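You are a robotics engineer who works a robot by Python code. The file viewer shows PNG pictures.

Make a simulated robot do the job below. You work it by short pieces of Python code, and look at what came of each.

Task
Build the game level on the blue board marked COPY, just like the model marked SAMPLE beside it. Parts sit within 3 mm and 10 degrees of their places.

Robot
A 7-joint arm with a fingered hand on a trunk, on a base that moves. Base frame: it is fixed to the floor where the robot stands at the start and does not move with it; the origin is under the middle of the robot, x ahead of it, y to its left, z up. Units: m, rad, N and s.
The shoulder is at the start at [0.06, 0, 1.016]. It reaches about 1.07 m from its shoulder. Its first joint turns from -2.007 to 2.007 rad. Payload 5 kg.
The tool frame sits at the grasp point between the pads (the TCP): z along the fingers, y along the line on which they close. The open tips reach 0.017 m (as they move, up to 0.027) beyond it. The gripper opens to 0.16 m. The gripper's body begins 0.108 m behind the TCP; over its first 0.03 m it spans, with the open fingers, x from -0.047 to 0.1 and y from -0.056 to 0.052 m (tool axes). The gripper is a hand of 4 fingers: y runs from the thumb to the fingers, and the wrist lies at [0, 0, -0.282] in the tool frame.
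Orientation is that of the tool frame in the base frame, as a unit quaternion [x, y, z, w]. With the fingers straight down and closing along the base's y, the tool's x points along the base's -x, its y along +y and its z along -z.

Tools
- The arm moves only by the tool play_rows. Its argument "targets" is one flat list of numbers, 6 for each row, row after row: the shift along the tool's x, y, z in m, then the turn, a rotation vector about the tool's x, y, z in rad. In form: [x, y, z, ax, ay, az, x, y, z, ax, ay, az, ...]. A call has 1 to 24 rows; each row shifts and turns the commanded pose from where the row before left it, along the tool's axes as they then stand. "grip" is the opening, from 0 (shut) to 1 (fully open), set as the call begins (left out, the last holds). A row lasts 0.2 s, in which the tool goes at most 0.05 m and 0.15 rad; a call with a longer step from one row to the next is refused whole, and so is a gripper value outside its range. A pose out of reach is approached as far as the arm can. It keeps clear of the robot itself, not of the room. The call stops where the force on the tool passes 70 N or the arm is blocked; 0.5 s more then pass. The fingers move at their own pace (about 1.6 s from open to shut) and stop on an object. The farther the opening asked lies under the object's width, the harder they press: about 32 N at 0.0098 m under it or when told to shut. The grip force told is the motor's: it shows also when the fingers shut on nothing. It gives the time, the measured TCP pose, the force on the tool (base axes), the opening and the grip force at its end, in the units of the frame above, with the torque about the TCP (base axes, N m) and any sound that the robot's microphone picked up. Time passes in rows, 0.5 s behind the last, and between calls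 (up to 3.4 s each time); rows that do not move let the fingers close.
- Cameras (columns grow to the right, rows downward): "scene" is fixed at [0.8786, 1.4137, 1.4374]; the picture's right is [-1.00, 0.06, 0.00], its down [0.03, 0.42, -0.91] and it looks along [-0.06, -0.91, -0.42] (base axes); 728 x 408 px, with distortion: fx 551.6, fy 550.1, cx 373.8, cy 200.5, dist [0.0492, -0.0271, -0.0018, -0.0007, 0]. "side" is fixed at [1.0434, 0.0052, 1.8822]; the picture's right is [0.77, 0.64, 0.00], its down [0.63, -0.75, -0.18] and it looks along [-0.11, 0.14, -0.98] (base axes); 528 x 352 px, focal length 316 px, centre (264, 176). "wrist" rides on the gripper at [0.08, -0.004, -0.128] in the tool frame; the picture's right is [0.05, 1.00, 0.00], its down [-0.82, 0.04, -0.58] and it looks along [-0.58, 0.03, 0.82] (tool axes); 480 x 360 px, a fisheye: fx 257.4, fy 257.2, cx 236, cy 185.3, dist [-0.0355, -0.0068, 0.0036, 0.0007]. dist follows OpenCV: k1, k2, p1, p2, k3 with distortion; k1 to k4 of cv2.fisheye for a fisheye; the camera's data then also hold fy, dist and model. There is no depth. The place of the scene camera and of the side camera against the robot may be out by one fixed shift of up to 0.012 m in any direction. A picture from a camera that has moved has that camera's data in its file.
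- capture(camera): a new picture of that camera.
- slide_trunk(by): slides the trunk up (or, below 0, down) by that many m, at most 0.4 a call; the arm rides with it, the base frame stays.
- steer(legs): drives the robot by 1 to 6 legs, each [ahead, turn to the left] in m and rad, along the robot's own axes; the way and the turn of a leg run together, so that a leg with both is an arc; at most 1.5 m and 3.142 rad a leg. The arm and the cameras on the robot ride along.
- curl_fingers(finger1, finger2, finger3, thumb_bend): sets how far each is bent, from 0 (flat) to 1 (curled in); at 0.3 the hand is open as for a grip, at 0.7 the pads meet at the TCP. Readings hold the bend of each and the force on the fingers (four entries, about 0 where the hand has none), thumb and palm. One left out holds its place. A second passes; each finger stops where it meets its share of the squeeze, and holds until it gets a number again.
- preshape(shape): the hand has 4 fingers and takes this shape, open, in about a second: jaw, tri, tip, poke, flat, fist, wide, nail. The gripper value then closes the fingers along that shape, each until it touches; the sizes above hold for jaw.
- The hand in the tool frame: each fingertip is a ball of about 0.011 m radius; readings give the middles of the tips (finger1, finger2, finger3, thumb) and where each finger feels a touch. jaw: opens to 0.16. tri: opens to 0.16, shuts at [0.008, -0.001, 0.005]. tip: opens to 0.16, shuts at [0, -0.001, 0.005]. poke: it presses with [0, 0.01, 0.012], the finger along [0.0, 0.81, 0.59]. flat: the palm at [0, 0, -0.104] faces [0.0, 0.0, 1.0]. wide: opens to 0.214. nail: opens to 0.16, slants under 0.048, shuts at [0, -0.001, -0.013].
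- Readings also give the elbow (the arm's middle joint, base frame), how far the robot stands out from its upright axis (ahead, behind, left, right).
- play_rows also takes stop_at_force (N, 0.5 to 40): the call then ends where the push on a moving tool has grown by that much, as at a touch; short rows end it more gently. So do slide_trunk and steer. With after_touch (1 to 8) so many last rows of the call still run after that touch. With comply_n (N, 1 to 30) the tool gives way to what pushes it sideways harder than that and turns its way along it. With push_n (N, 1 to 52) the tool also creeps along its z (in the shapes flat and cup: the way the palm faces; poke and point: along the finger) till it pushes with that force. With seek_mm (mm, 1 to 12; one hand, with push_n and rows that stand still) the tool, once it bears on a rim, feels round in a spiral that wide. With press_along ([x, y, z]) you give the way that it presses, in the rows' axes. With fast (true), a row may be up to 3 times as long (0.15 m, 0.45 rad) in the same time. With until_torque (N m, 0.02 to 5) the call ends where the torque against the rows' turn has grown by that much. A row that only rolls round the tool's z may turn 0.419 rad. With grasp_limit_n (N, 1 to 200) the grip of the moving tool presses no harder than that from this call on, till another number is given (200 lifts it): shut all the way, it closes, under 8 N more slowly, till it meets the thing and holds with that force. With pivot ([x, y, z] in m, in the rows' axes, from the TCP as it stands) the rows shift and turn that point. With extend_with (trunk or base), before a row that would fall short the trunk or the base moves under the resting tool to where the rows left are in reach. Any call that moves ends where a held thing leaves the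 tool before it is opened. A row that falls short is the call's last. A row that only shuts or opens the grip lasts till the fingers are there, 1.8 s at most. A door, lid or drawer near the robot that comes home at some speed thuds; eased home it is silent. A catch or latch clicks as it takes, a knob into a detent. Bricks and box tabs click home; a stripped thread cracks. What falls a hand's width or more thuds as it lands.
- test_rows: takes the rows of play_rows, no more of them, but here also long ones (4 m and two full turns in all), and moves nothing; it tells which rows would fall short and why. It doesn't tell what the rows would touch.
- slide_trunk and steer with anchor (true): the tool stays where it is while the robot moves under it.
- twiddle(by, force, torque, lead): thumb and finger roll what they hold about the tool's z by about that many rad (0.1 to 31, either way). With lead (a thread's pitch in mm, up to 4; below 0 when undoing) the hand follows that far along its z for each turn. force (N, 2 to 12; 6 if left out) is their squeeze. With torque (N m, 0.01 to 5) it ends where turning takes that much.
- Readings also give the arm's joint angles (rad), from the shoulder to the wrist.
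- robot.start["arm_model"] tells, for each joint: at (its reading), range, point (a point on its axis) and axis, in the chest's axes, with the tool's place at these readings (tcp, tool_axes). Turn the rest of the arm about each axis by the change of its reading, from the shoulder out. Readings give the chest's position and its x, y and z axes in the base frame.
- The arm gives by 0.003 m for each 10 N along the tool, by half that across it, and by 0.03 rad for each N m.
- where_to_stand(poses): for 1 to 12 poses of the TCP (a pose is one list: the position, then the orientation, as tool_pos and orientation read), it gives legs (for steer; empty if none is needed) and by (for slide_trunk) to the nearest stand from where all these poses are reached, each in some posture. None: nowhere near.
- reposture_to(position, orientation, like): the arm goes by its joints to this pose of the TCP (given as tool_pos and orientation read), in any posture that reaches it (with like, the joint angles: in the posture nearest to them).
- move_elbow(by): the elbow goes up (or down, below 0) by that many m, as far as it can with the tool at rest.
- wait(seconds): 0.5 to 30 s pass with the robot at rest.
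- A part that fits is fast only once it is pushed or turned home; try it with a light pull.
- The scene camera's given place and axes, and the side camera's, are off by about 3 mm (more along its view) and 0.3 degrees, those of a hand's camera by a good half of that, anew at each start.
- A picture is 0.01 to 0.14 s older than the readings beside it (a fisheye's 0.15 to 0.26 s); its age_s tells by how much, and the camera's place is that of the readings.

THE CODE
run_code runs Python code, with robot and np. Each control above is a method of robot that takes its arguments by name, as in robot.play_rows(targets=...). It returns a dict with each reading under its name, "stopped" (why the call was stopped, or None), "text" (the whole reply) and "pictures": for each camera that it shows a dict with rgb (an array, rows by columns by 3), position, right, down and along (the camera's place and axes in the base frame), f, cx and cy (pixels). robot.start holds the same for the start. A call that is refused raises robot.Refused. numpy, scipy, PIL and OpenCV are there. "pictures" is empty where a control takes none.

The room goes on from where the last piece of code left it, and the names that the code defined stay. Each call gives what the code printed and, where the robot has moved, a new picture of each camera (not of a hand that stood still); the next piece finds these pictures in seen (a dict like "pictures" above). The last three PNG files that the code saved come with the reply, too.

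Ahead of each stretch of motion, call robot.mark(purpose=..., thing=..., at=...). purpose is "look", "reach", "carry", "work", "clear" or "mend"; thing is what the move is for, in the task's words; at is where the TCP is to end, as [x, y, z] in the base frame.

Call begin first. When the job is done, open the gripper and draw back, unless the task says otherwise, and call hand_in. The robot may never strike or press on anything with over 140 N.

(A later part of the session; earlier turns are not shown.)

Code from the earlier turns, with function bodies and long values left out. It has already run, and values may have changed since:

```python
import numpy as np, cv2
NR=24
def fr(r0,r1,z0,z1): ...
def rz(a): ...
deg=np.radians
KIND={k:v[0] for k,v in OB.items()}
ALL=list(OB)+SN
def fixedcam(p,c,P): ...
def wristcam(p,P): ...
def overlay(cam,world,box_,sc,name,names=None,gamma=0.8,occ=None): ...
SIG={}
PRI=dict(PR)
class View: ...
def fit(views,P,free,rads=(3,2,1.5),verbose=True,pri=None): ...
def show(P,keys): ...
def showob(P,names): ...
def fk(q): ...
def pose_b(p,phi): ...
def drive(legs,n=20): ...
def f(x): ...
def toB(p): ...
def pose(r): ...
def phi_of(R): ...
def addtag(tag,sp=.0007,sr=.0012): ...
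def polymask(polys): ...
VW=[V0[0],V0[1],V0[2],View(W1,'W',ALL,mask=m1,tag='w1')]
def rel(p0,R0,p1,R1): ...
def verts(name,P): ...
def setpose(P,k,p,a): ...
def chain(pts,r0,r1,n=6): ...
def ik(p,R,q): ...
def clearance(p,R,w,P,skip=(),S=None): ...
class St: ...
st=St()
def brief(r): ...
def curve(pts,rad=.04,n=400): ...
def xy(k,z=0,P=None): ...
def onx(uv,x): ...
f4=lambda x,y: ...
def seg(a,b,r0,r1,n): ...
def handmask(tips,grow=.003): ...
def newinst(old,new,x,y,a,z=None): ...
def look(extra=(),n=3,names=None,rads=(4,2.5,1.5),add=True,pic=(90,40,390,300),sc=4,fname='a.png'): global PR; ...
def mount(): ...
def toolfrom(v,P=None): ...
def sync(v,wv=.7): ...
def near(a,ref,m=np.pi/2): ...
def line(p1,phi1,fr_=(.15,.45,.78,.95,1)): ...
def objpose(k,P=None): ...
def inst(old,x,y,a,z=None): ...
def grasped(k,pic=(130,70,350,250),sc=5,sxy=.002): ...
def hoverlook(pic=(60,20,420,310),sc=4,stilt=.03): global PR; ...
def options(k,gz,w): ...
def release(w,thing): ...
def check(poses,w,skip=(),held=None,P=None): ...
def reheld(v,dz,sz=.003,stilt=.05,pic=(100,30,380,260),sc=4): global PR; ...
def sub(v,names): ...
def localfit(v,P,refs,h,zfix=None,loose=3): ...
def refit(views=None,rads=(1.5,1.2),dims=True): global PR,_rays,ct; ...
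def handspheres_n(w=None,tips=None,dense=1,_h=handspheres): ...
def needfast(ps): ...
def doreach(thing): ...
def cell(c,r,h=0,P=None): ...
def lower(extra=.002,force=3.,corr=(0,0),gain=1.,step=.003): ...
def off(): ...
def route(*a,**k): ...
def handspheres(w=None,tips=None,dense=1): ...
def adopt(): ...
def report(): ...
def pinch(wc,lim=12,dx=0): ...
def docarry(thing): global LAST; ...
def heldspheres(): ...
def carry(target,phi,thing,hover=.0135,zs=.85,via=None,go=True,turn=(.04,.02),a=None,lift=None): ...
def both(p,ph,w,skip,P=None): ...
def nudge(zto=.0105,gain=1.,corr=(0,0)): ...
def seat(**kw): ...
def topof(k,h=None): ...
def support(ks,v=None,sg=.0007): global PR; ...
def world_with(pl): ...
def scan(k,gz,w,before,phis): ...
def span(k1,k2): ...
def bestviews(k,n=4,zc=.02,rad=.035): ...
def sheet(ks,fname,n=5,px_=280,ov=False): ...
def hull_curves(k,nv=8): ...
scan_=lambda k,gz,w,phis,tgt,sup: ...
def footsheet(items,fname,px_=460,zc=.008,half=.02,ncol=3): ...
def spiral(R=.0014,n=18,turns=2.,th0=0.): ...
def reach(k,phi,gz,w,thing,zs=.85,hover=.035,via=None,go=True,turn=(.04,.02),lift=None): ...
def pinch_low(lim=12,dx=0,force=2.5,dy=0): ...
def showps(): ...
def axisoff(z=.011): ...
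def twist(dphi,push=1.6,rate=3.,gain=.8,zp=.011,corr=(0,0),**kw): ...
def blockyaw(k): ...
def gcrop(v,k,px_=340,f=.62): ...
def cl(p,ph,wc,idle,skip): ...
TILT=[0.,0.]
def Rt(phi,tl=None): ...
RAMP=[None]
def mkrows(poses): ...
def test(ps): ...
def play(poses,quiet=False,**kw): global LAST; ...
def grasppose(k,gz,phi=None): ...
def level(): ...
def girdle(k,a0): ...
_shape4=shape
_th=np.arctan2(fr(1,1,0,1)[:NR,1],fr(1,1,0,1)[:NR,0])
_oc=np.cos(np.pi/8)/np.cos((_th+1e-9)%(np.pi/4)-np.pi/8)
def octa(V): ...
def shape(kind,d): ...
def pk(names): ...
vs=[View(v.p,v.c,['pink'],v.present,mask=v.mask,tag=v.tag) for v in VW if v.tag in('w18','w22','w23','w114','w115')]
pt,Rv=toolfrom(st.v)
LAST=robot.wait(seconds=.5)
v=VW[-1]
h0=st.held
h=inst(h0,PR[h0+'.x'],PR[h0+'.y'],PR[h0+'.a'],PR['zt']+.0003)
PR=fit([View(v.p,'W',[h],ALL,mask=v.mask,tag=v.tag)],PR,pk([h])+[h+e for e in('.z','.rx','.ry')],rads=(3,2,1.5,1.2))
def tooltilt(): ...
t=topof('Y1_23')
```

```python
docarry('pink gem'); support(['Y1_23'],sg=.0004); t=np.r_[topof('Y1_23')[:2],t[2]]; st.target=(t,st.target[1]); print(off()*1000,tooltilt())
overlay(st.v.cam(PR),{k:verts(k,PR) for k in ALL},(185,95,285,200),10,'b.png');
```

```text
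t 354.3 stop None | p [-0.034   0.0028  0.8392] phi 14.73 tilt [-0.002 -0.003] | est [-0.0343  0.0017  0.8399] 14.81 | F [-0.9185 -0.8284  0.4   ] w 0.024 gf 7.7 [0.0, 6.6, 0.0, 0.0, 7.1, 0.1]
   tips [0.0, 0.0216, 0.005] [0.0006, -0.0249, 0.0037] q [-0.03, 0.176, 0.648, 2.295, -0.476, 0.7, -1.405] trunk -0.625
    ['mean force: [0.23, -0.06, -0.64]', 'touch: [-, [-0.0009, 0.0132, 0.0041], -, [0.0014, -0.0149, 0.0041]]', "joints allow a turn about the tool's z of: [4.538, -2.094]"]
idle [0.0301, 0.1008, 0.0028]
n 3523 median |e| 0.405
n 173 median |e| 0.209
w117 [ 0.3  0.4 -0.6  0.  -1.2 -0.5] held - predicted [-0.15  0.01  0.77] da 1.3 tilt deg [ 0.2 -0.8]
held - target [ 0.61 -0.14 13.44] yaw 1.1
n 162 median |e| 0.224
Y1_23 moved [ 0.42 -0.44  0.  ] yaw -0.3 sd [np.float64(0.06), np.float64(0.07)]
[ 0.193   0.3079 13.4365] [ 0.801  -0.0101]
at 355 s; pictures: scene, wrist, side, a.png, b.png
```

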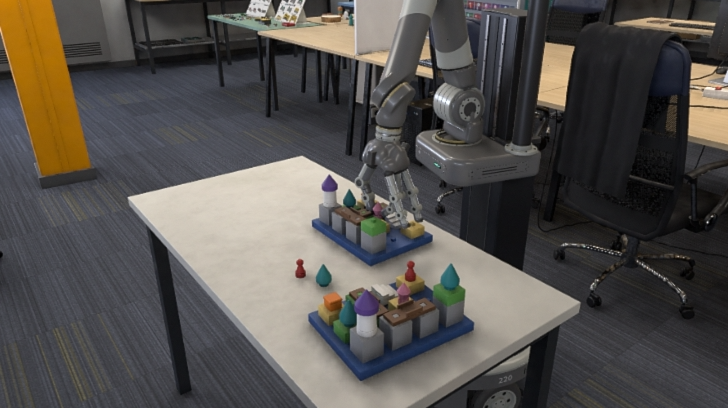

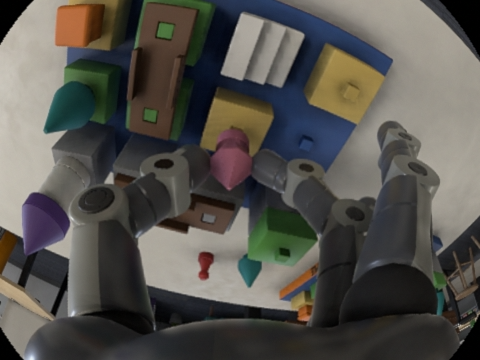

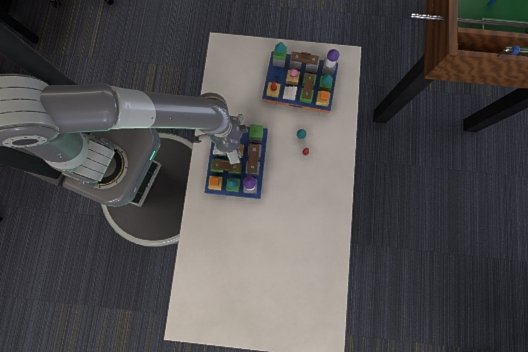

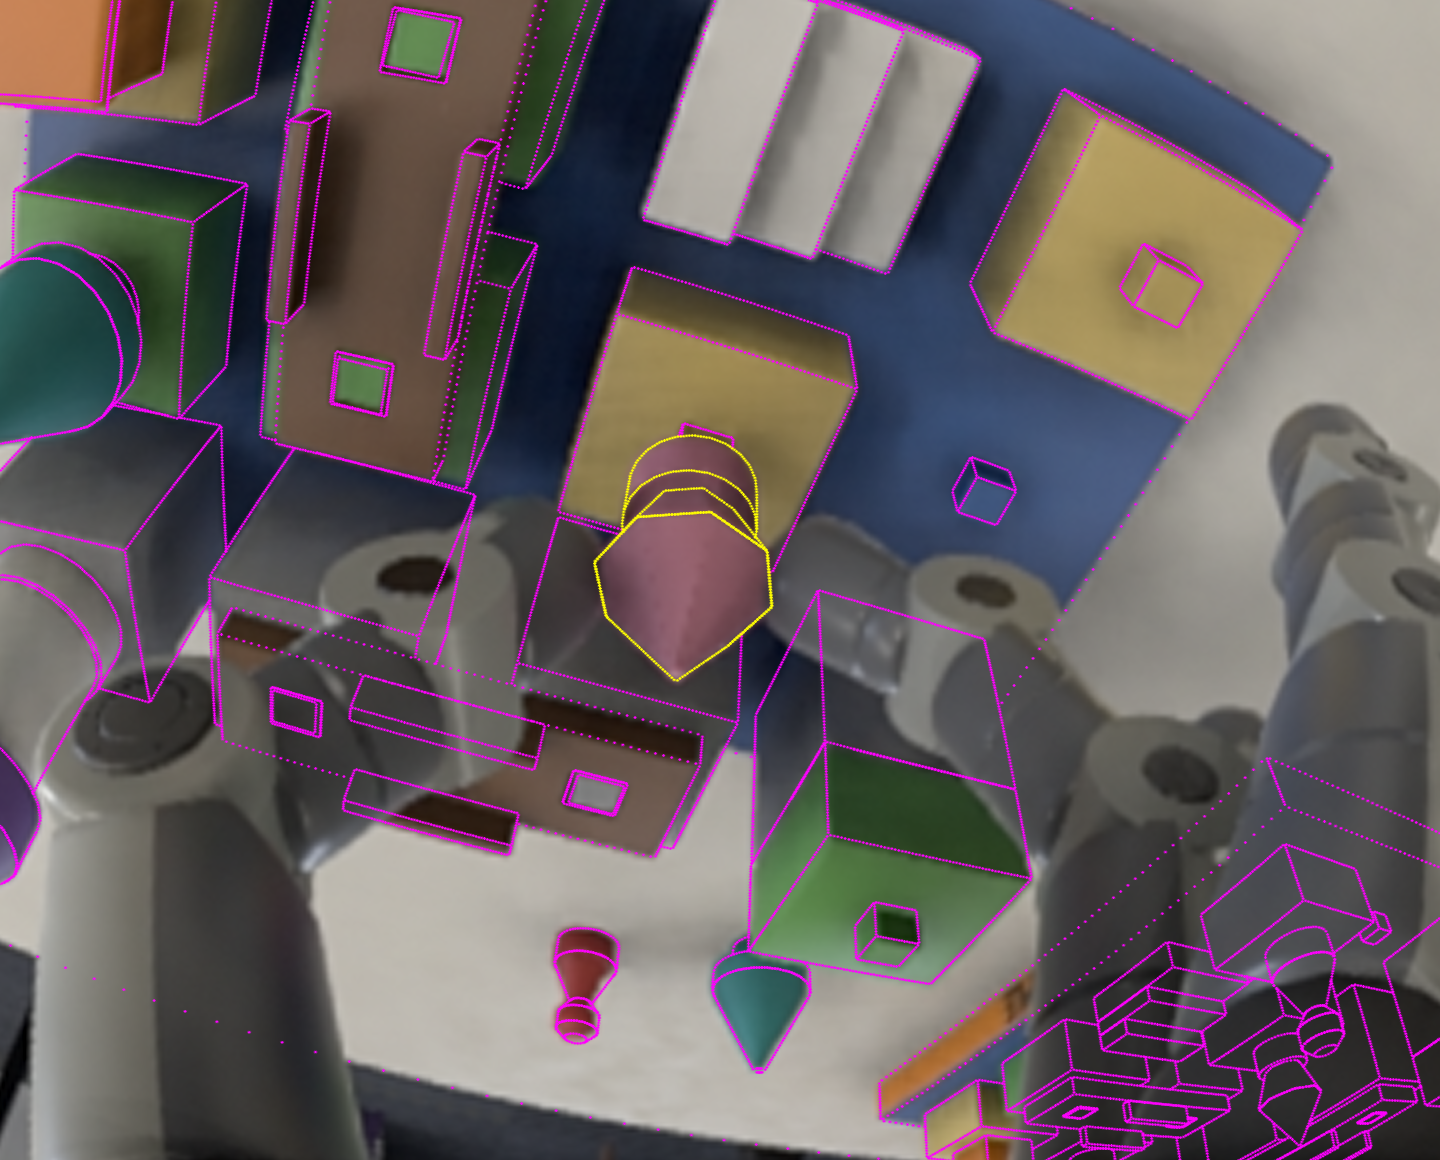

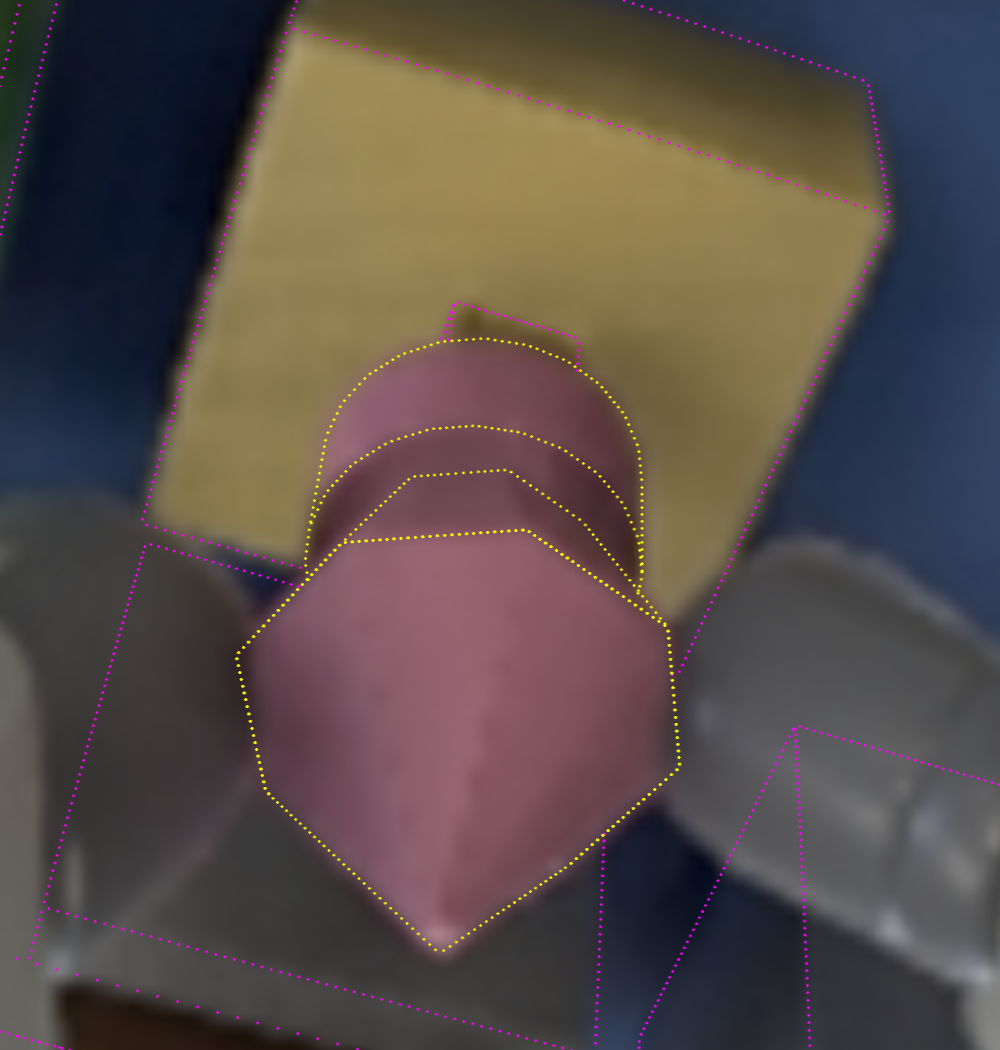

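```python
import inspect
print(off())
```

```text
[0.0002 0.0003 0.0134]
at 355 s; pictures: none, as the robot has not moved
```

```python
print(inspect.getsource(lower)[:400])
lower(gain=.8,force=2.,extra=.001)
```

```text
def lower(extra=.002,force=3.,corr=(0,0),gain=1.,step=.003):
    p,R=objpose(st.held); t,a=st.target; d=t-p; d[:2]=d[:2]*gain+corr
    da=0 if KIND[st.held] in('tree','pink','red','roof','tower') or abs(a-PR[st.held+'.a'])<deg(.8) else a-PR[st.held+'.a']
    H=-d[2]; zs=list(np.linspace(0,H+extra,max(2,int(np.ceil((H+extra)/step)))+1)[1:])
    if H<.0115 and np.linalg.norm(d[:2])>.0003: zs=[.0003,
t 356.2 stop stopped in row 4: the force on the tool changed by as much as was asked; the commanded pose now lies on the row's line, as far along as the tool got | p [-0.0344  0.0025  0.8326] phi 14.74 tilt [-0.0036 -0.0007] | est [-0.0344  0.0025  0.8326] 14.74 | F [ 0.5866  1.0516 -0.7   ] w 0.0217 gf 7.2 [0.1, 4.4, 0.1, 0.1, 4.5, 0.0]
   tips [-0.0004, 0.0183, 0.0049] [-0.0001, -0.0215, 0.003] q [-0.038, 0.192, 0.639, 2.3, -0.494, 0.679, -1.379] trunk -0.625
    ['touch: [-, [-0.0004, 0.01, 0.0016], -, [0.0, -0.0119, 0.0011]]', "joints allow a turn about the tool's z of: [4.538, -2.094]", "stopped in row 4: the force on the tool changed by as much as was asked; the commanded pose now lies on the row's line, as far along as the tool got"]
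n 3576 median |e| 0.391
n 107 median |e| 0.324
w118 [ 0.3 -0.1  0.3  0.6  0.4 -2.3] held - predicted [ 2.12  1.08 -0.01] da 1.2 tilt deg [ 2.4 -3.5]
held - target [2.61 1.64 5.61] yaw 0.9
at 356 s; pictures: scene, wrist, side, a.png
```

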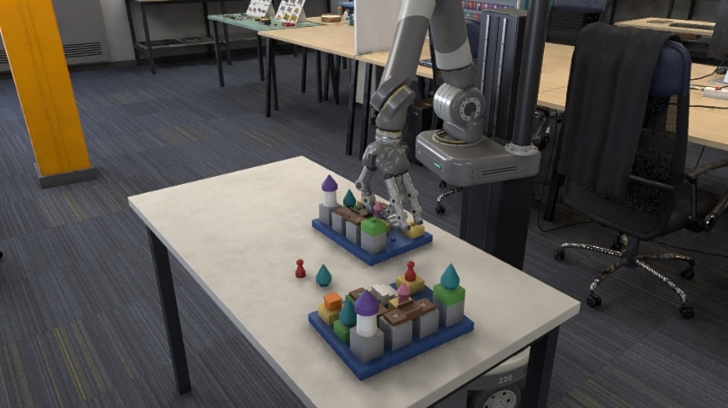

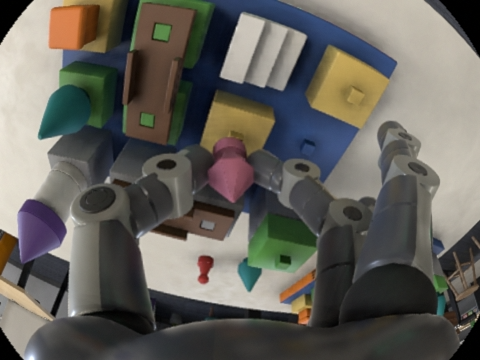

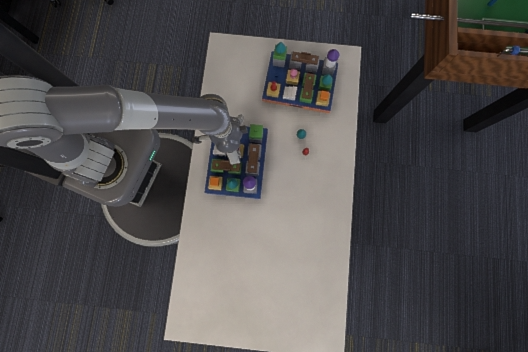

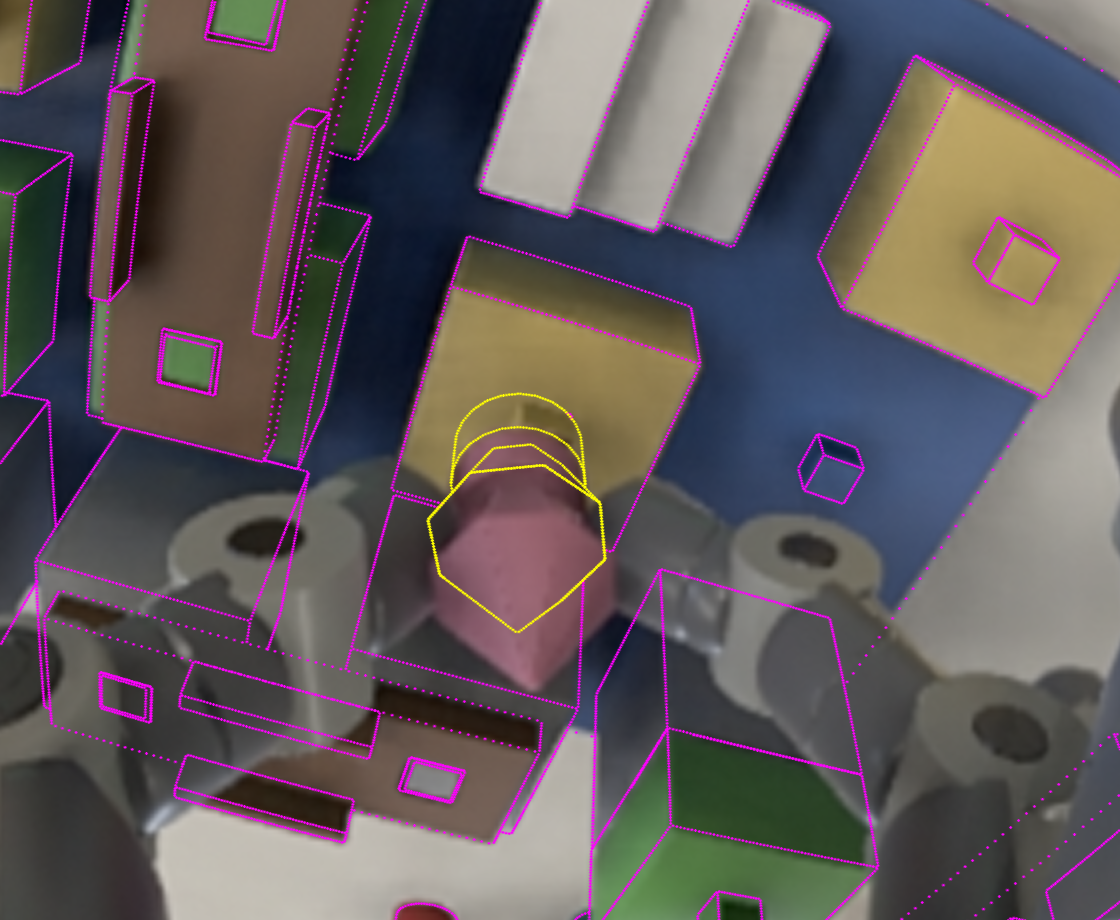

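```python
from PIL import Image
a=VW[-2].p['rgb']; b=VW[-1].p['rgb']
print(VW[-2].tag,VW[-1].tag)
box=(160,80,310,220)
ims=[Image.fromarray(np.clip(x,0,255).astype('uint8')).crop(box).resize((750,700),Image.BICUBIC) for x in(a,b)]
im=Image.new('RGB',(1500,700)); im.paste(ims[0],(0,0)); im.paste(ims[1],(750,0)); im.save('b.png')
print(st.log[-3:]); print(st.int, st.inc[0], st.target, PR[st.held+'.z'],st.held)
print(LAST['text'])
```

```text
w117 w118
[(array([-0.0521,  0.3735,  0.7811]), np.float64(-0.00038309204159325816), array([-0.0525,  0.3752,  0.7804]), np.float64(-0.004442153022012008), None), (array([-0.0344,  0.0012,  0.8402]), 0.2584876327603678, array([-0.034 ,  0.0028,  0.8392]), np.float64(0.2571144101348999), None), (array([-0.0342,  0.0012,  0.8252]), np.float64(0.25794309584023534), array([-0.0344,  0.0025,  0.8326]), np.float64(0.2572671419830441), "stopped in row 4: the force on the tool changed by as much as was asked; the commanded pose now lies on the row's line, as far along as the tool got")]
[0.0033 0.0001 0.0308] [-0.0024 -0.03    0.1739] (array([-0.0329,  0.0019,  0.7957]), np.float64(0.7853981633974483)) 0.8013276122900163 pink_110
t: 356.2
tool_pos: [0.7858, 0.1605, 0.8326]
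orientation: [-0.411, 0.909, 0.006, 0.068]
contact_force: [1.2, 0.1, -0.7]
wrist_torque: [-0.01, 0.02, -0.02]
grip_width: 0.0217
gripper_force: 7.2
shape: tip
bend: [0.22, 0.67, 0.17, 0.64]
finger forces: [0.1, 4.4, 0.1, 0.1, 4.5, 0.0]
fingertips: [[0.0301, 0.1008, 0.0028], [-0.0004, 0.0183, 0.0049], [-0.03, 0.1056, 0.0001], [-0.0001, -0.0215, 0.003]]
touch: [-, [-0.0004, 0.01, 0.0016], -, [0.0, -0.0119, 0.0011]]
joint angles: [-0.038, 0.192, 0.639, 2.3, -0.494, 0.679, -1.379]
elbow: [0.6164, -0.1085, 1.387]
joints allow a turn about the tool's z of: [4.538, -2.094]
trunk travel left (down, up): [-0.625, 0.365]
robot x, y, heading: [0.4737, -0.1786, 0.296]
stands out: [0.45, 0.302, 0.357, 0.345]
chest position: [0.4702, -0.1812, 1.0155]
chest axes: [[0.9567, 0.291, -0.0003], [-0.291, 0.9567, -0.0002], [0.0002, 0.0003, 1.0]]
stopped in row 4: the force on the tool changed by as much as was asked; the commanded pose now lies on the row's line, as far along as the tool got
at 356 s; pictures: b.png
```

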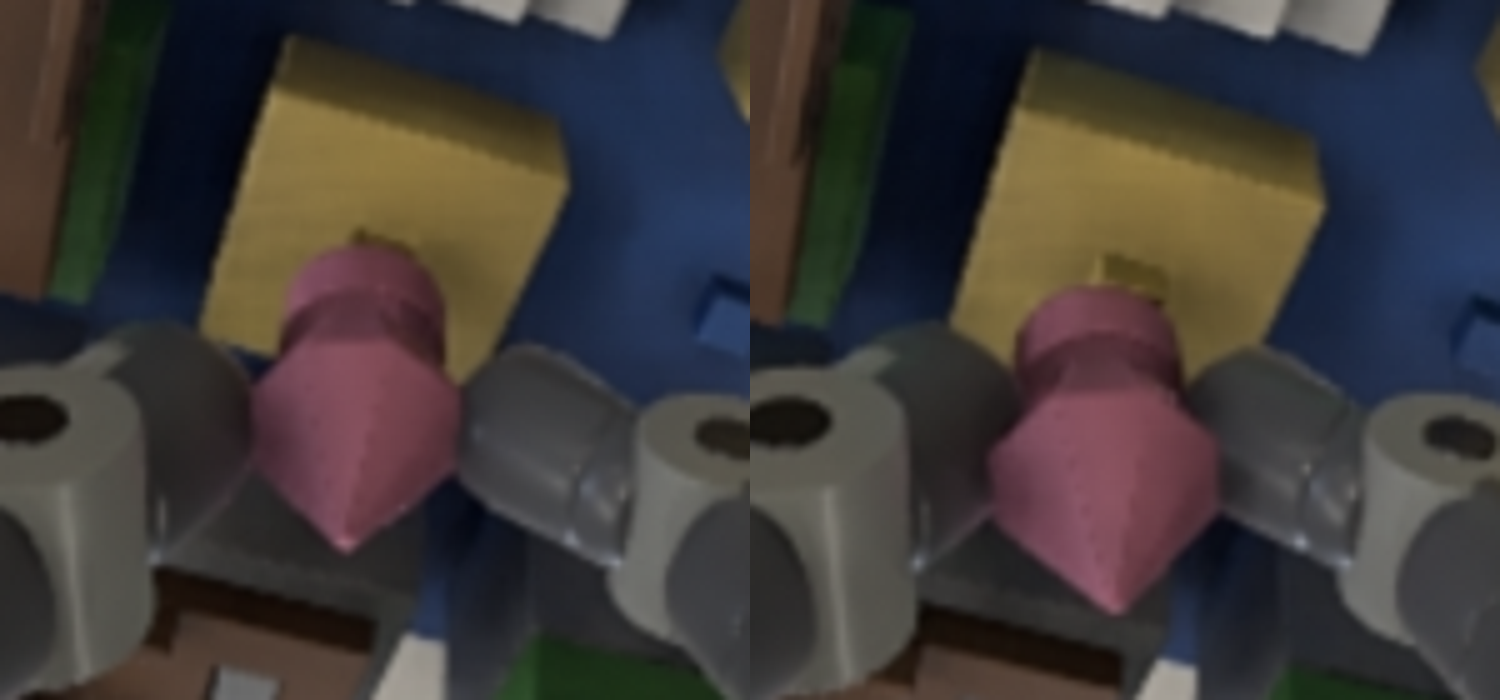

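```python
print({k:round(v,4) for k,v in PR.items() if k.startswith('pink.')})
h=st.held; v=st.v
P0=dict(PR)
best=[]
for dz in (.006,.010,.014,.018):
    P=dict(P0); 
    t=st.target[0]
    for e,x,sg in zip(('.x','.y','.z','.a','.rx','.ry'),[t[0],t[1],P0[h+'.z']+dz,P0[h+'.a'],0,0],(.004,.004,.005,.1,.1,.1)): P[h+e]=PRI[h+e]=float(x); SIG[h+e]=sg
    v2=View(v.p,'W',[h],ALL,mask=v.mask,tag=v.tag)
    P=fit([v2],P,pk([h])+[h+e for e in('.z','.rx','.ry')],rads=(6,4,3,2,1.5))
    print(dz,((objpose(h,P)[0]-t)*1000).round(2),np.degrees([P[h+'.a'],P[h+'.rx'],P[h+'.ry']]).round(1),{e:round(fit.sd[h+e]*1000,2) for e in('.x','.y','.z','.rx','.ry')}); best.append(P)
overlay(v.cam(best[2]),{k:verts(k,best[2]) for k in ALL},(160,80,310,220),7,'a.png')
```

```text
{'pink.x': np.float64(-0.051), 'pink.y': np.float64(0.3739), 'pink.a': np.float64(0.5356)}
Traceback (most recent call last):
  File "code109", line 4, in shape
    return _shape2(kind,d)
  File "code106", line 8, in shape
    return _shape1(kind,d)
  File "code14", line 7, in shape
    return _shape0(kind,d)
  File "code7", line 109, in shape
    if kind=='table': return [box(d['TW'],d['TD'],-.03,0)]
                              ~~~^^^^^^^^^^^^^^^^^^^^^^^^
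TypeError: 'tuple' object is not callable
at 356 s; pictures: none, as the robot has not moved
```

```python
import linecache,re,types
src7=''.join(linecache.getlines('code7')); print(len(src7))
i7=src7.find('def box'); print(src7[i7-200:i7+700])
used=set()
for n_,f_ in list(globals().items()):
    if isinstance(f_,types.FunctionType) and f_.__code__.co_filename.startswith('code'):
        import dis
        def gl(co):
            s={i.argval for i in dis.get_instructions(co) if i.opname=='LOAD_GLOBAL'}
            for c in co.co_consts:
                if isinstance(c,types.CodeType): s|=gl(c)
            return s
        used|=gl(f_.__code__)
print(sorted(used))
```

```text
9896

['ALL', 'AM', 'AX', 'B', 'B2T', 'C', 'Cam', 'DEP', 'DM', 'FIN', 'Image', 'KIND', 'LAST', 'LEVEL', 'MP', 'MR', 'NI', 'NR', 'NV', 'O', 'PLACED', 'PR', 'PRI', 'PT', 'RAMP', 'ROLL', 'RT', 'Rot', 'Rt', 'SIG', 'SN', 'T2B', 'TILT', 'VW', 'View', 'W2', '_X', '_Y', '_hs2', '_oc', '_rays', '_route', '_shape0', '_shape1', '_shape2', '_shape3', '_shape4', '_verts0', 'abs', 'addtag', 'adopt', 'all', 'axisoff', 'bestviews', 'bool', 'both', 'box', 'bp', 'brief', 'c', 'cD', 'cS', 'cW', 'camk', 'cams', 'cap', 'cell', 'check', 'clearance', 'ct', 'curve', 'cv2', 'deg', 'dict', 'docarry', 'doreach', 'enumerate', 'fit', 'fk', 'float', 'fr', 'grasppose', 'h0', 'handmask', 'handspheres', 'hasattr', 'heldspheres', 'hoverlook', 'id', 'inst', 'int', 'isinstance', 'len', 'level', 'line', 'list', 'look', 'lower', 'max', 'measure', 'min', 'mkrows', 'ndi', 'near', 'needfast', 'newinst', 'np', 'nudge', 'objpose', 'obs', 'octa', 'off', 'overlay', 'phi_of', 'pk', 'planes', 'play', 'pose', 'print', 'px', 'q0', 'range', 'rel', 'robot', 'round', 'route', 'rz', 'samples', 'seg', 'set', 'shape', 'show', 'showob', 'sig', 'sorted',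 'spts', 'st', 'st0', 'sum', 'sync', 'tcam', 'toB', 'toolfrom', 'topof', 'tuple', 'uu', 'verts', 'vv', 'world_with', 'xy', 'zip', 'zoom']
at 356 s; pictures: none, as the robot has not moved
```

```python
for n_ in range(1,130):
    s_=''.join(linecache.getlines('code%d'%n_))
    for m_ in re.finditer(r'^(def box|box\s*=).*$',s_,re.M): print(n_,s_[m_.start():m_.start()+400].split('\n')[:4])
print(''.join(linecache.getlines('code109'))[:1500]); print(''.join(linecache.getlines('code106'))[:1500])
```

```text
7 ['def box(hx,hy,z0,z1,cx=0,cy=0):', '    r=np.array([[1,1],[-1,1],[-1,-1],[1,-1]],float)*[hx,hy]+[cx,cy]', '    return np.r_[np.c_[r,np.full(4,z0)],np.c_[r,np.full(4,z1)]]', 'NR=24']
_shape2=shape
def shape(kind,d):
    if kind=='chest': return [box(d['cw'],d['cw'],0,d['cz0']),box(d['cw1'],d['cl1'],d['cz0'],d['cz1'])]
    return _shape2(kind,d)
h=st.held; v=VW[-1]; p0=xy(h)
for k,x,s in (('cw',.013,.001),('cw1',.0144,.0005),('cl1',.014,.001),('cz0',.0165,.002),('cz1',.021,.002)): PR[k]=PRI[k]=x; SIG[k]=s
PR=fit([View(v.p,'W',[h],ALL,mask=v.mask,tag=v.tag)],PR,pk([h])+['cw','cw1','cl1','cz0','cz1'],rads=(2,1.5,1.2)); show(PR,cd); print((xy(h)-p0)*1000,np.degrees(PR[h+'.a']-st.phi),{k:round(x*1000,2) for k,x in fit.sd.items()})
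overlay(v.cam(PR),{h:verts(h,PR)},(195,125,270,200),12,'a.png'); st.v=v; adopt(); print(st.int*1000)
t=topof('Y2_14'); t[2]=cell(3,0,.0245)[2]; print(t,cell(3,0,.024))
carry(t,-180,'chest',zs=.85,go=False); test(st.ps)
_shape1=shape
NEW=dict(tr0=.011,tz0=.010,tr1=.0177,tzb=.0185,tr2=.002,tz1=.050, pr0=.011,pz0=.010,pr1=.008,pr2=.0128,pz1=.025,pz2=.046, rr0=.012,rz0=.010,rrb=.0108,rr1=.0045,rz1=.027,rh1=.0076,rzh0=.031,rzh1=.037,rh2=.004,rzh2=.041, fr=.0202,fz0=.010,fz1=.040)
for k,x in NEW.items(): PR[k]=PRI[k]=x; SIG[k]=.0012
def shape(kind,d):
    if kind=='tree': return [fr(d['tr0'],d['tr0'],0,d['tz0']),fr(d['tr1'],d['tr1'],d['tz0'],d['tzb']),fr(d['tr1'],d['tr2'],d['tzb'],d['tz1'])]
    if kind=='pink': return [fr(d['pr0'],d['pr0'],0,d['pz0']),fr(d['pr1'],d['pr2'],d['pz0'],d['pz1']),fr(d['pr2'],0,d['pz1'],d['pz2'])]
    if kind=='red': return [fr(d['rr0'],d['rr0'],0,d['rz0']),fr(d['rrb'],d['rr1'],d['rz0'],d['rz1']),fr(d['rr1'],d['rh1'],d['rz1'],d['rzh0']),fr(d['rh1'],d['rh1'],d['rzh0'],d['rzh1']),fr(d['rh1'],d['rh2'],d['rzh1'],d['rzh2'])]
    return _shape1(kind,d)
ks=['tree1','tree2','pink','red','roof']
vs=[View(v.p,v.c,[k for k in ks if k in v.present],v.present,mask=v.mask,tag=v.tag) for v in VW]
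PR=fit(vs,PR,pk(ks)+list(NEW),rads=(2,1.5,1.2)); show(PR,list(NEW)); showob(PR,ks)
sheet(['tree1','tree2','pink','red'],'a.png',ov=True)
at 356 s; pictures: none, as the robot has not moved
```

```python
def box(hx,hy,z0,z1,cx=0,cy=0):
    r=np.array([[1,1],[-1,1],[-1,-1],[1,-1]],float)*[hx,hy]+[cx,cy]
    return np.r_[np.c_[r,np.full(4,z0)],np.c_[r,np.full(4,z1)]]
print({k:round(PR[k]*1000,1) for k in PR if k.startswith('pr') or k.startswith('pz')})
h=st.held; v=st.v
P0=dict(PR)
best=[]
for dz in (.006,.010,.014,.018):
    P=dict(P0); 
    t=st.target[0]
    for e,x,sg in zip(('.x','.y','.z','.a','.rx','.ry'),[t[0],t[1],P0[h+'.z']+dz,P0[h+'.a'],0,0],(.004,.004,.005,.1,.1,.1)): P[h+e]=PRI[h+e]=float(x); SIG[h+e]=sg
    v2=View(v.p,'W',[h],ALL,mask=v.mask,tag=v.tag)
    P=fit([v2],P,pk([h])+[h+e for e in('.z','.rx','.ry')],rads=(6,4,3,2,1.5))
    print(dz,((objpose(h,P)[0]-t)*1000).round(2),np.degrees([P[h+'.a'],P[h+'.rx'],P[h+'.ry']]).round(1),{e:round(fit.sd[h+e]*1000,2) for e in('.x','.y','.z','.rx','.ry')}); best.append(P)
overlay(v.cam(best[2]),{k:verts(k,best[2]) for k in ALL},(160,80,310,220),7,'a.png')
```

```text
{'pr0': np.float64(10.9), 'pz0': np.float64(11.0), 'pr1': np.float64(8.0), 'pz1': np.float64(26.0), 'pr2': np.float64(13.9), 'pz2': np.float64(47.0)}
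n 126 median |e| 0.136
0.006 [ 2.18  0.57 17.91] [42.   3.3 -6.1] {'.x': np.float64(0.15), '.y': np.float64(0.29), '.z': np.float64(0.45), '.rx': np.float64(6.52), '.ry': np.float64(5.23)}
n 126 median |e| 0.14
0.01 [ 2.18  0.56 17.92] [42.1  3.3 -6.1] {'.x': np.float64(0.15), '.y': np.float64(0.29), '.z': np.float64(0.45), '.rx': np.float64(6.5), '.ry': np.float64(5.23)}
n 126 median |e| 0.137
0.014 [ 2.18  0.49 18.  ] [42.1  3.3 -6.1] {'.x': np.float64(0.15), '.y': np.float64(0.29), '.z': np.float64(0.45), '.rx': np.float64(6.52), '.ry': np.float64(5.23)}
n 51 median |e| 0.419
0.018 [-4.77  6.82 12.39] [54.  -4.   5.6] {'.x': np.float64(0.3), '.y': np.float64(0.97), '.z': np.float64(1.69), '.rx': np.float64(35.76), '.ry': np.float64(13.17)}
at 356 s; pictures: a.png
```

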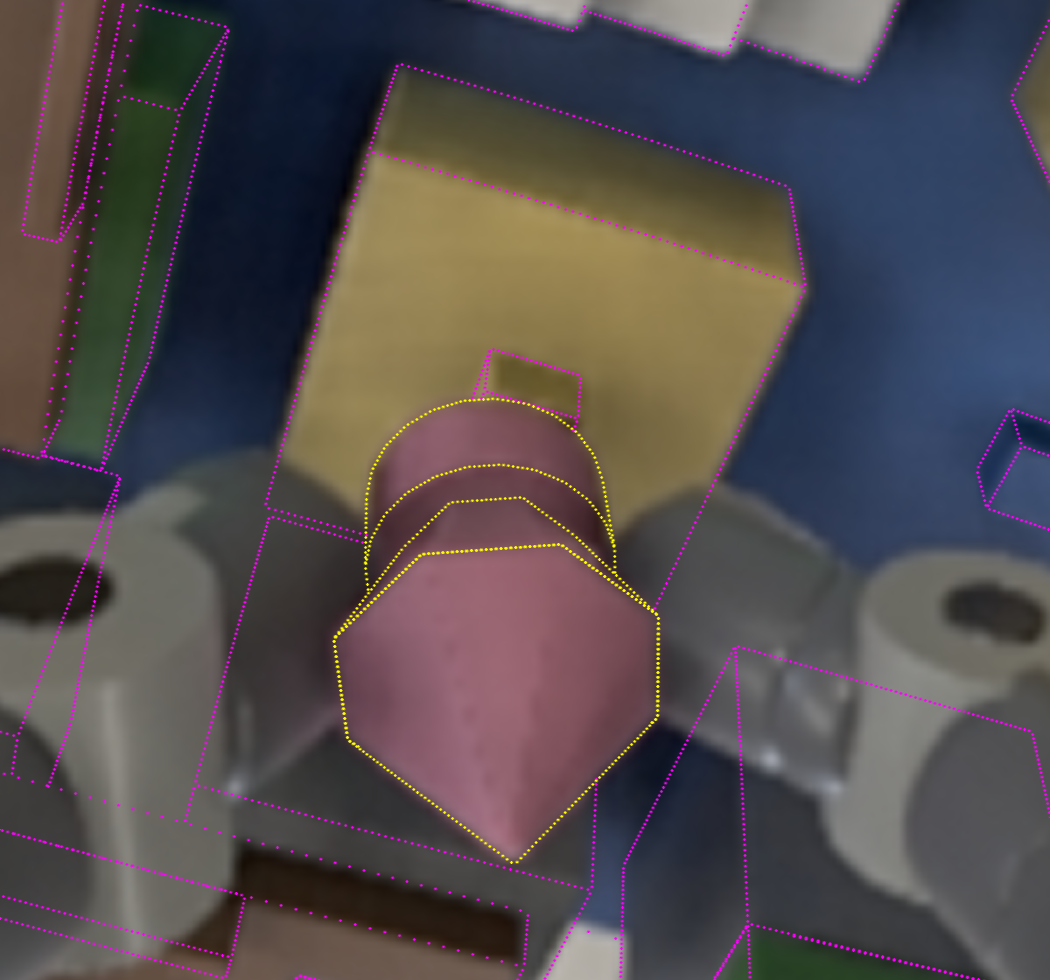

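```python
PR=best[1]; adopt(); print('int',st.int*1000,'da',np.degrees(st.da),TILT,np.degrees(TILT))
p_,R_=objpose(st.held); w_=np.array([PR[h+'.rx'],PR[h+'.ry'],0]); print(np.degrees(Rt(st.phi).T@-w_)); print(tooltilt())
```

```text
int [ 2.1951 -2.1391 18.6729] da 27.341130530088986 [np.float64(0.04537856055185257), np.float64(-0.13264502315156904)] [ 2.6 -7.6]
[-6.6689  1.6284  0.8161]
[ 6.7232 -1.6098]
at 356 s; pictures: none, as the robot has not moved
```

```python
T_old=list(TILT)
t,a_t=st.target
def scanheld(tl,phis,z,wc=None,idle=None):
    TILT[:]=tl
    for ph in phis:
        g=t+[0,0,z]-Rt(deg(ph))@st.int
        if wc is None: S=handspheres(tips=[tuple(x) for x in LAST['fingertips']])
        else: S=handspheres(tips=[(.03,*idle),(0,wc/2+.010,.006),(-.03,*idle),(0,-wc/2-.012,.004)])
        c1=clearance(g,Rt(deg(ph)),.02,PR,(st.held,'Y1_23'),S=S); c2=clearance(g,Rt(deg(ph)),.02,PR,(st.held,),S=S)
        print('  phi %.0f z %.0f: %.1f %s | %.1f %s'%(ph,z*1000,c1[0]*1000,c1[1],c2[0]*1000,c2[1]))
    TILT[:]=T_old
Tn=[deg(-4.1),deg(-6)]
for z in(.008,0): scanheld(Tn,[-45,-30,-15,0,17,35,50,62],z)
print('open'); scanheld(Tn,[-30,17,62],0,wc=.034,idle=(.1,.003))
```

```text
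phi -45 z 8: -9.0 G4_62 | -9.0 G4_62
  phi -30 z 8: -16.5 G4_62 | -16.5 G4_62
  phi -15 z 8: -4.4 G4_62 | -4.4 G4_62
  phi 0 z 8: 6.7 G4_62 | 6.5 Y1_23
  phi 17 z 8: 16.3 G2_33 | 6.5 Y1_23
  phi 35 z 8: 9.0 br1_67 | 6.3 Y1_23
  phi 50 z 8: 1.3 br1_67 | 1.3 br1_67
  phi 62 z 8: -2.8 br1_67 | -2.8 br1_67
  phi -45 z 0: -12.2 G4_62 | -12.2 G4_62
  phi -30 z 0: -19.9 G4_62 | -19.9 G4_62
  phi -15 z 0: -9.3 G4_62 | -9.3 G4_62
  phi 0 z 0: 2.3 G4_62 | -0.2 Y1_23
  phi 17 z 0: 10.4 Y3_28 | -0.4 Y1_23
  phi 35 z 0: 6.4 br1_67 | -1.7 Y1_23
  phi 50 z 0: -1.9 br1_67 | -1.9 br1_67
  phi 62 z 0: -7.3 br1_67 | -7.3 br1_67
open
  phi -30 z 0: -21.7 G4_62 | -21.7 G4_62
  phi 17 z 0: 7.1 br2_71 | 2.9 Y1_23
  phi 62 z 0: -11.3 br1_67 | -11.3 br1_67
at 356 s; pictures: none, as the robot has not moved
```

```python
def mkrows(poses):
    rows=[]; p,R=st.p,st.R; n=len(poses)
    for i,(q,ph) in enumerate(poses):
        q=np.array(q,float); tl=None
        if RAMP[0] is not None:
            f=np.clip((i-1)/max(1,n-7),0,1) if n>10 else min(1,(i+1)/3)
            tl=np.array(RAMP[0])*(1-f)+np.array(TILT)*f
        R1=Rt(ph,tl); rows+=rel(p,R,q,R1); p,R=q,R1
    return rows,p,ph
def upright(zto=.0105,dphi=0.,gain=.9,k=1.):
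    p,R=objpose(st.held); t,a=st.target; d=(t-p)*gain; d[2]=t[2]+zto-p[2]
    old=list(TILT); tt=tooltilt(); new=[old[0]-k*deg(tt[0]),old[1]-k*deg(tt[1])]
    ps=[]
    for f in (1/3,2/3,1,1,1,1):
        ph=st.phi+deg(dphi)*f; tl=np.array(old)*(1-f)+np.array(new)*f
        ps.append((st.p+d*f-(Rt(ph,tl)@st.int-Rt(st.phi,old)@st.int),ph))
    RAMP[0]=old; TILT[:]=new; print('TILT',np.degrees(new),'move',(ps[-1][0]-st.p)*1000)
    r=play(ps,quiet=True); print(r['contact_force'],r['finger forces'],r['grip_width'],r['fingertips'])
    st.v=hoverlook(pic=(160,80,310,220),sc=6,stilt=.05); adopt()
robot.mark(purpose='mend',thing='pink gem',at=toB(t+[0,0,.0105]-Rt(deg(17.5),Tn)@st.int))
upright(.011,dphi=2.7,k=.9)
```

```text
TILT [-3.4508 -6.1512] move [-0.1623  0.4006 -6.7096]
[-1.0, 0.5, -0.3] [0.0, 4.8, 0.0, 0.0, 4.7, 0.0] 0.021 [[0.0301, 0.1008, 0.0028], [-0.0004, 0.0183, 0.0049], [-0.0298, 0.1054, -0.0005], [-0.0001, -0.0215, 0.003]]
n 3961 median |e| 0.447
n 130 median |e| 0.169
w119 [-0.3  0.9 -0.4 -1.3  0.8 -1.3] held - predicted [-0.5  -0.21  0.07] da -0.3 tilt deg [1.1 0.9]
held - target [-0.57  0.11 10.75] yaw -0.2
at 358 s; pictures: scene, wrist, side, a.png
```

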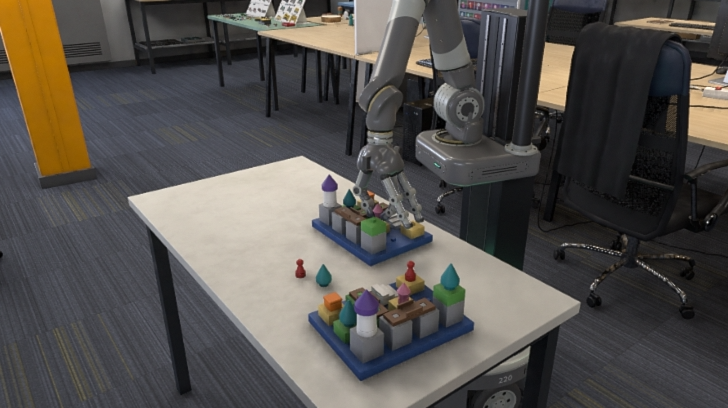

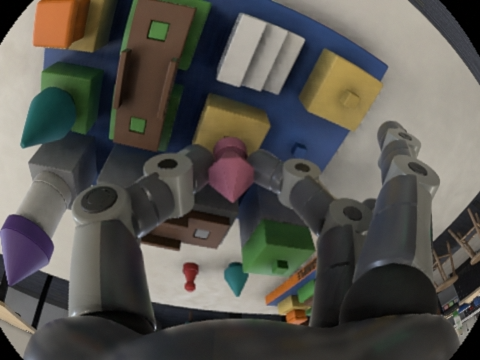

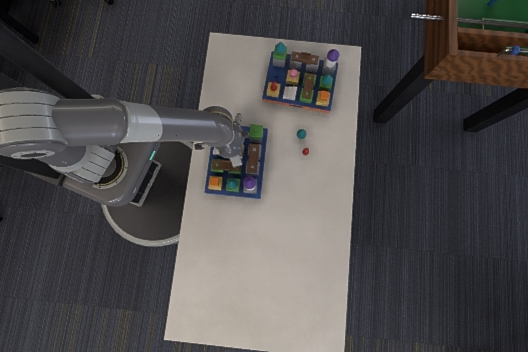

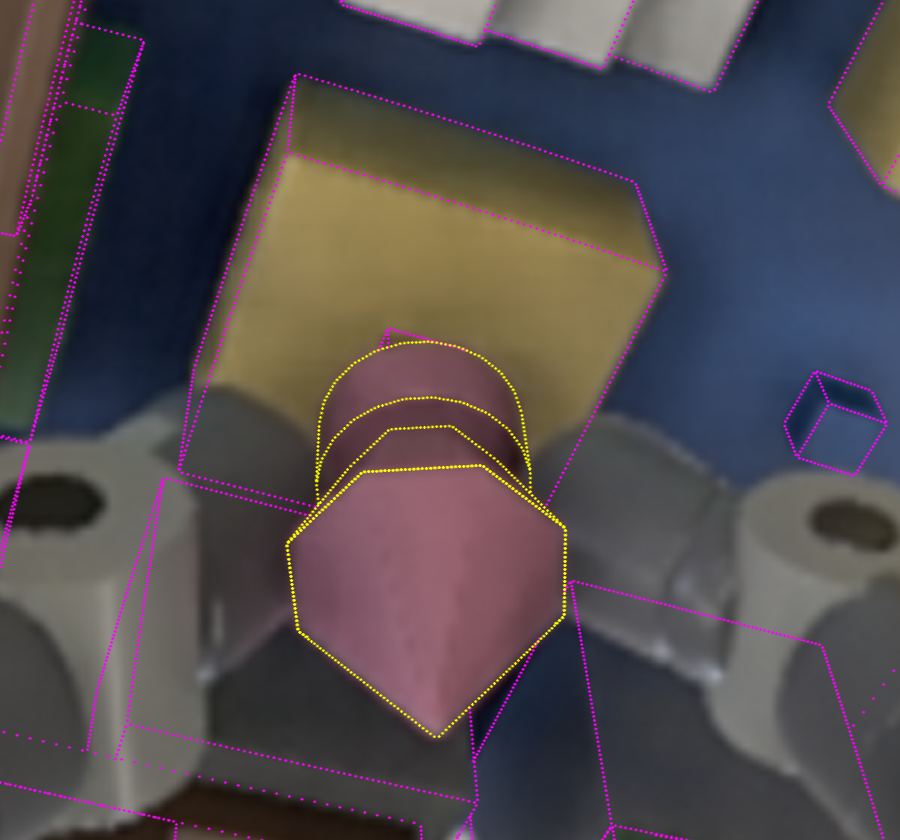

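```python
support(['Y1_23'],sg=.0005); tt_=topof('Y1_23'); tt_[2]=st.target[0][2]; print((tt_-st.target[0])*1000); st.target=(tt_,st.target[1]); print(off()*1000)
robot.mark(purpose='carry',thing='pink gem',at=toB(st.p-off()))
lower(gain=.8,force=2.,extra=-.001)
```

```text
n 178 median |e| 0.253
Y1_23 moved [0.11 0.04 0.  ] yaw -0.1 sd [np.float64(0.06), np.float64(0.07)]
[0.1112 0.0441 0.    ]
[-0.681   0.0644 10.7453]
t 359.1 stop stopped in row 5: the force on the tool changed by as much as was asked; the commanded pose now lies on the row's line, as far along as the tool got | p [-0.0331  0.0025  0.8225] phi 17.35 tilt [ 0.0026 -0.0051] | est [-0.0331  0.0025  0.8225] 17.35 | F [0.8613 0.3849 0.8   ] w 0.021 gf 7.2 [0.0, 5.2, 0.0, 0.1, 5.3, 0.0]
   tips [-0.0004, 0.0183, 0.0049] [-0.0001, -0.0215, 0.003] q [0.079, 0.237, 0.686, 2.292, -0.346, 0.654, -1.609] trunk -0.625
    ['touch: [-, [0.0005, 0.01, 0.0047], -, [0.0, -0.012, 0.0047]]', "joints allow a turn about the tool's z of: [6.283, -1.92]", "stopped in row 5: the force on the tool changed by as much as was asked; the commanded pose now lies on the row's line, as far along as the tool got"]
n 3918 median |e| 0.43
n 126 median |e| 0.195
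w120 [ 0.5 -1.9 -0.9  0.   0.3 -2. ] held - predicted [-0.22  0.34  0.49] da 0.8 tilt deg [0.5 0.6]
held - target [0.62 0.53 8.44] yaw 0.6
at 359 s; pictures: scene, wrist, side, a.png
```

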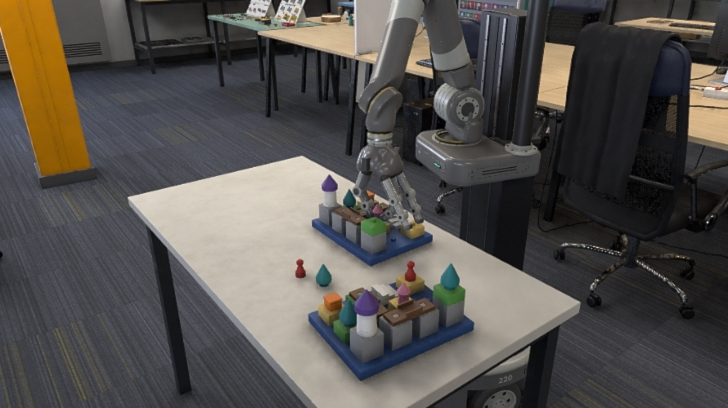

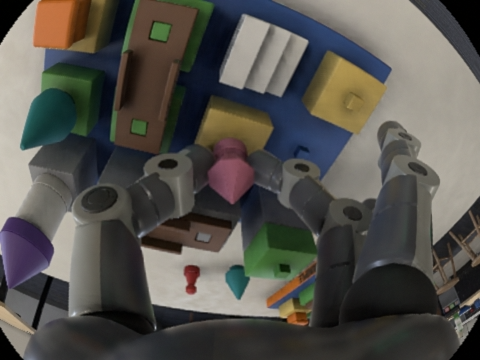

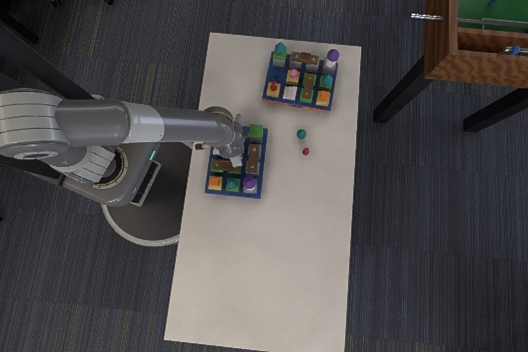

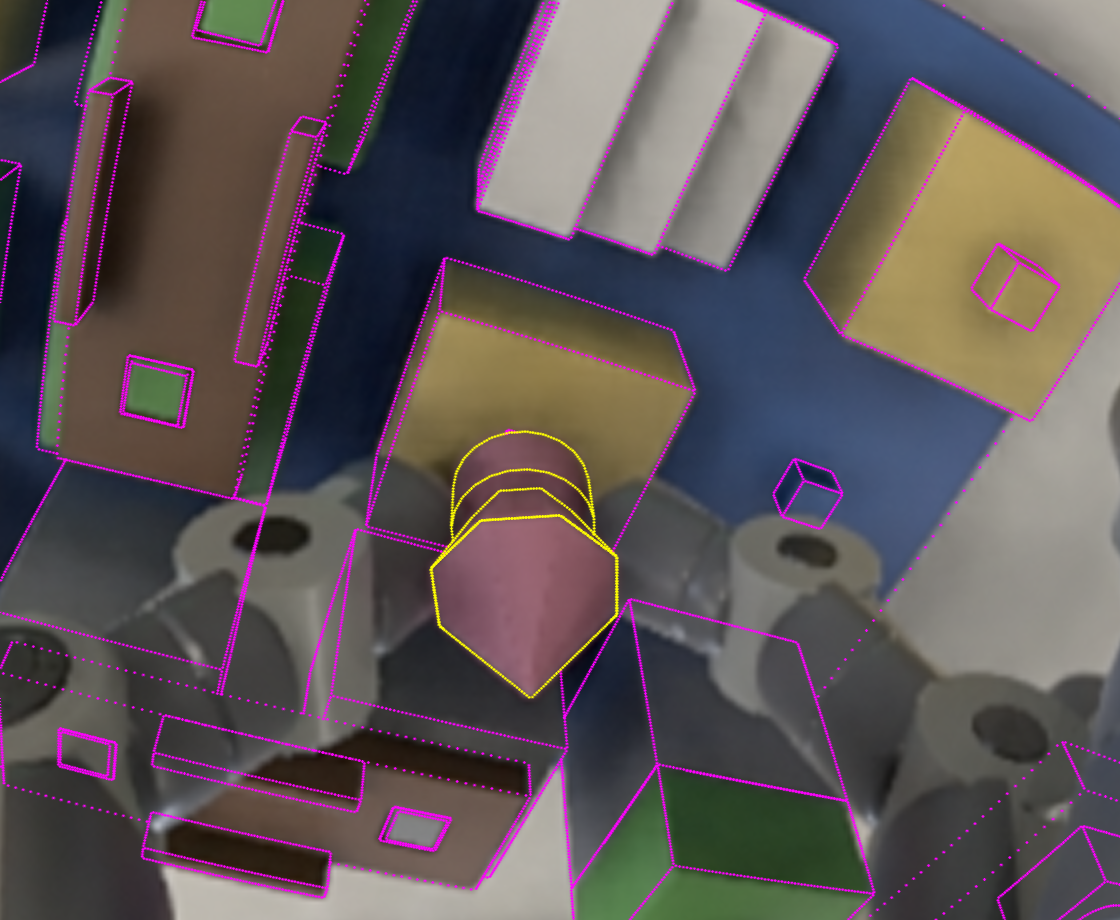

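```python
adopt(); robot.mark(purpose='work',thing='pink gem',at=toB(st.p-off()))
twist(4,rate=2,zp=.012,gain=.8)
```

```text
t 360.3 phi 21.4 sank -0.7 mm F [-0.39, -0.05, 2.12] [0.0, 0.03, -0.01] None [None, [0.0005, 0.0101, 0.0066], None, [0.0005, -0.0119, 0.0038]] [0.0, 5.9, 0.0, 0.0, 5.7, 0.0]
n 3889 median |e| 0.424
n 128 median |e| 0.174
w121 [ 0.1  0.3 -1.6  0.7  2.3 -1. ] held - predicted [-0.06 -0.23  0.4 ] da -0.3 tilt deg [0.8 0.1]
held - target [-0.11 -0.16  8.38] yaw 4.3
pinch off [-0.0885 -0.3204]
at 360 s; pictures: scene, wrist, side, a.png
```

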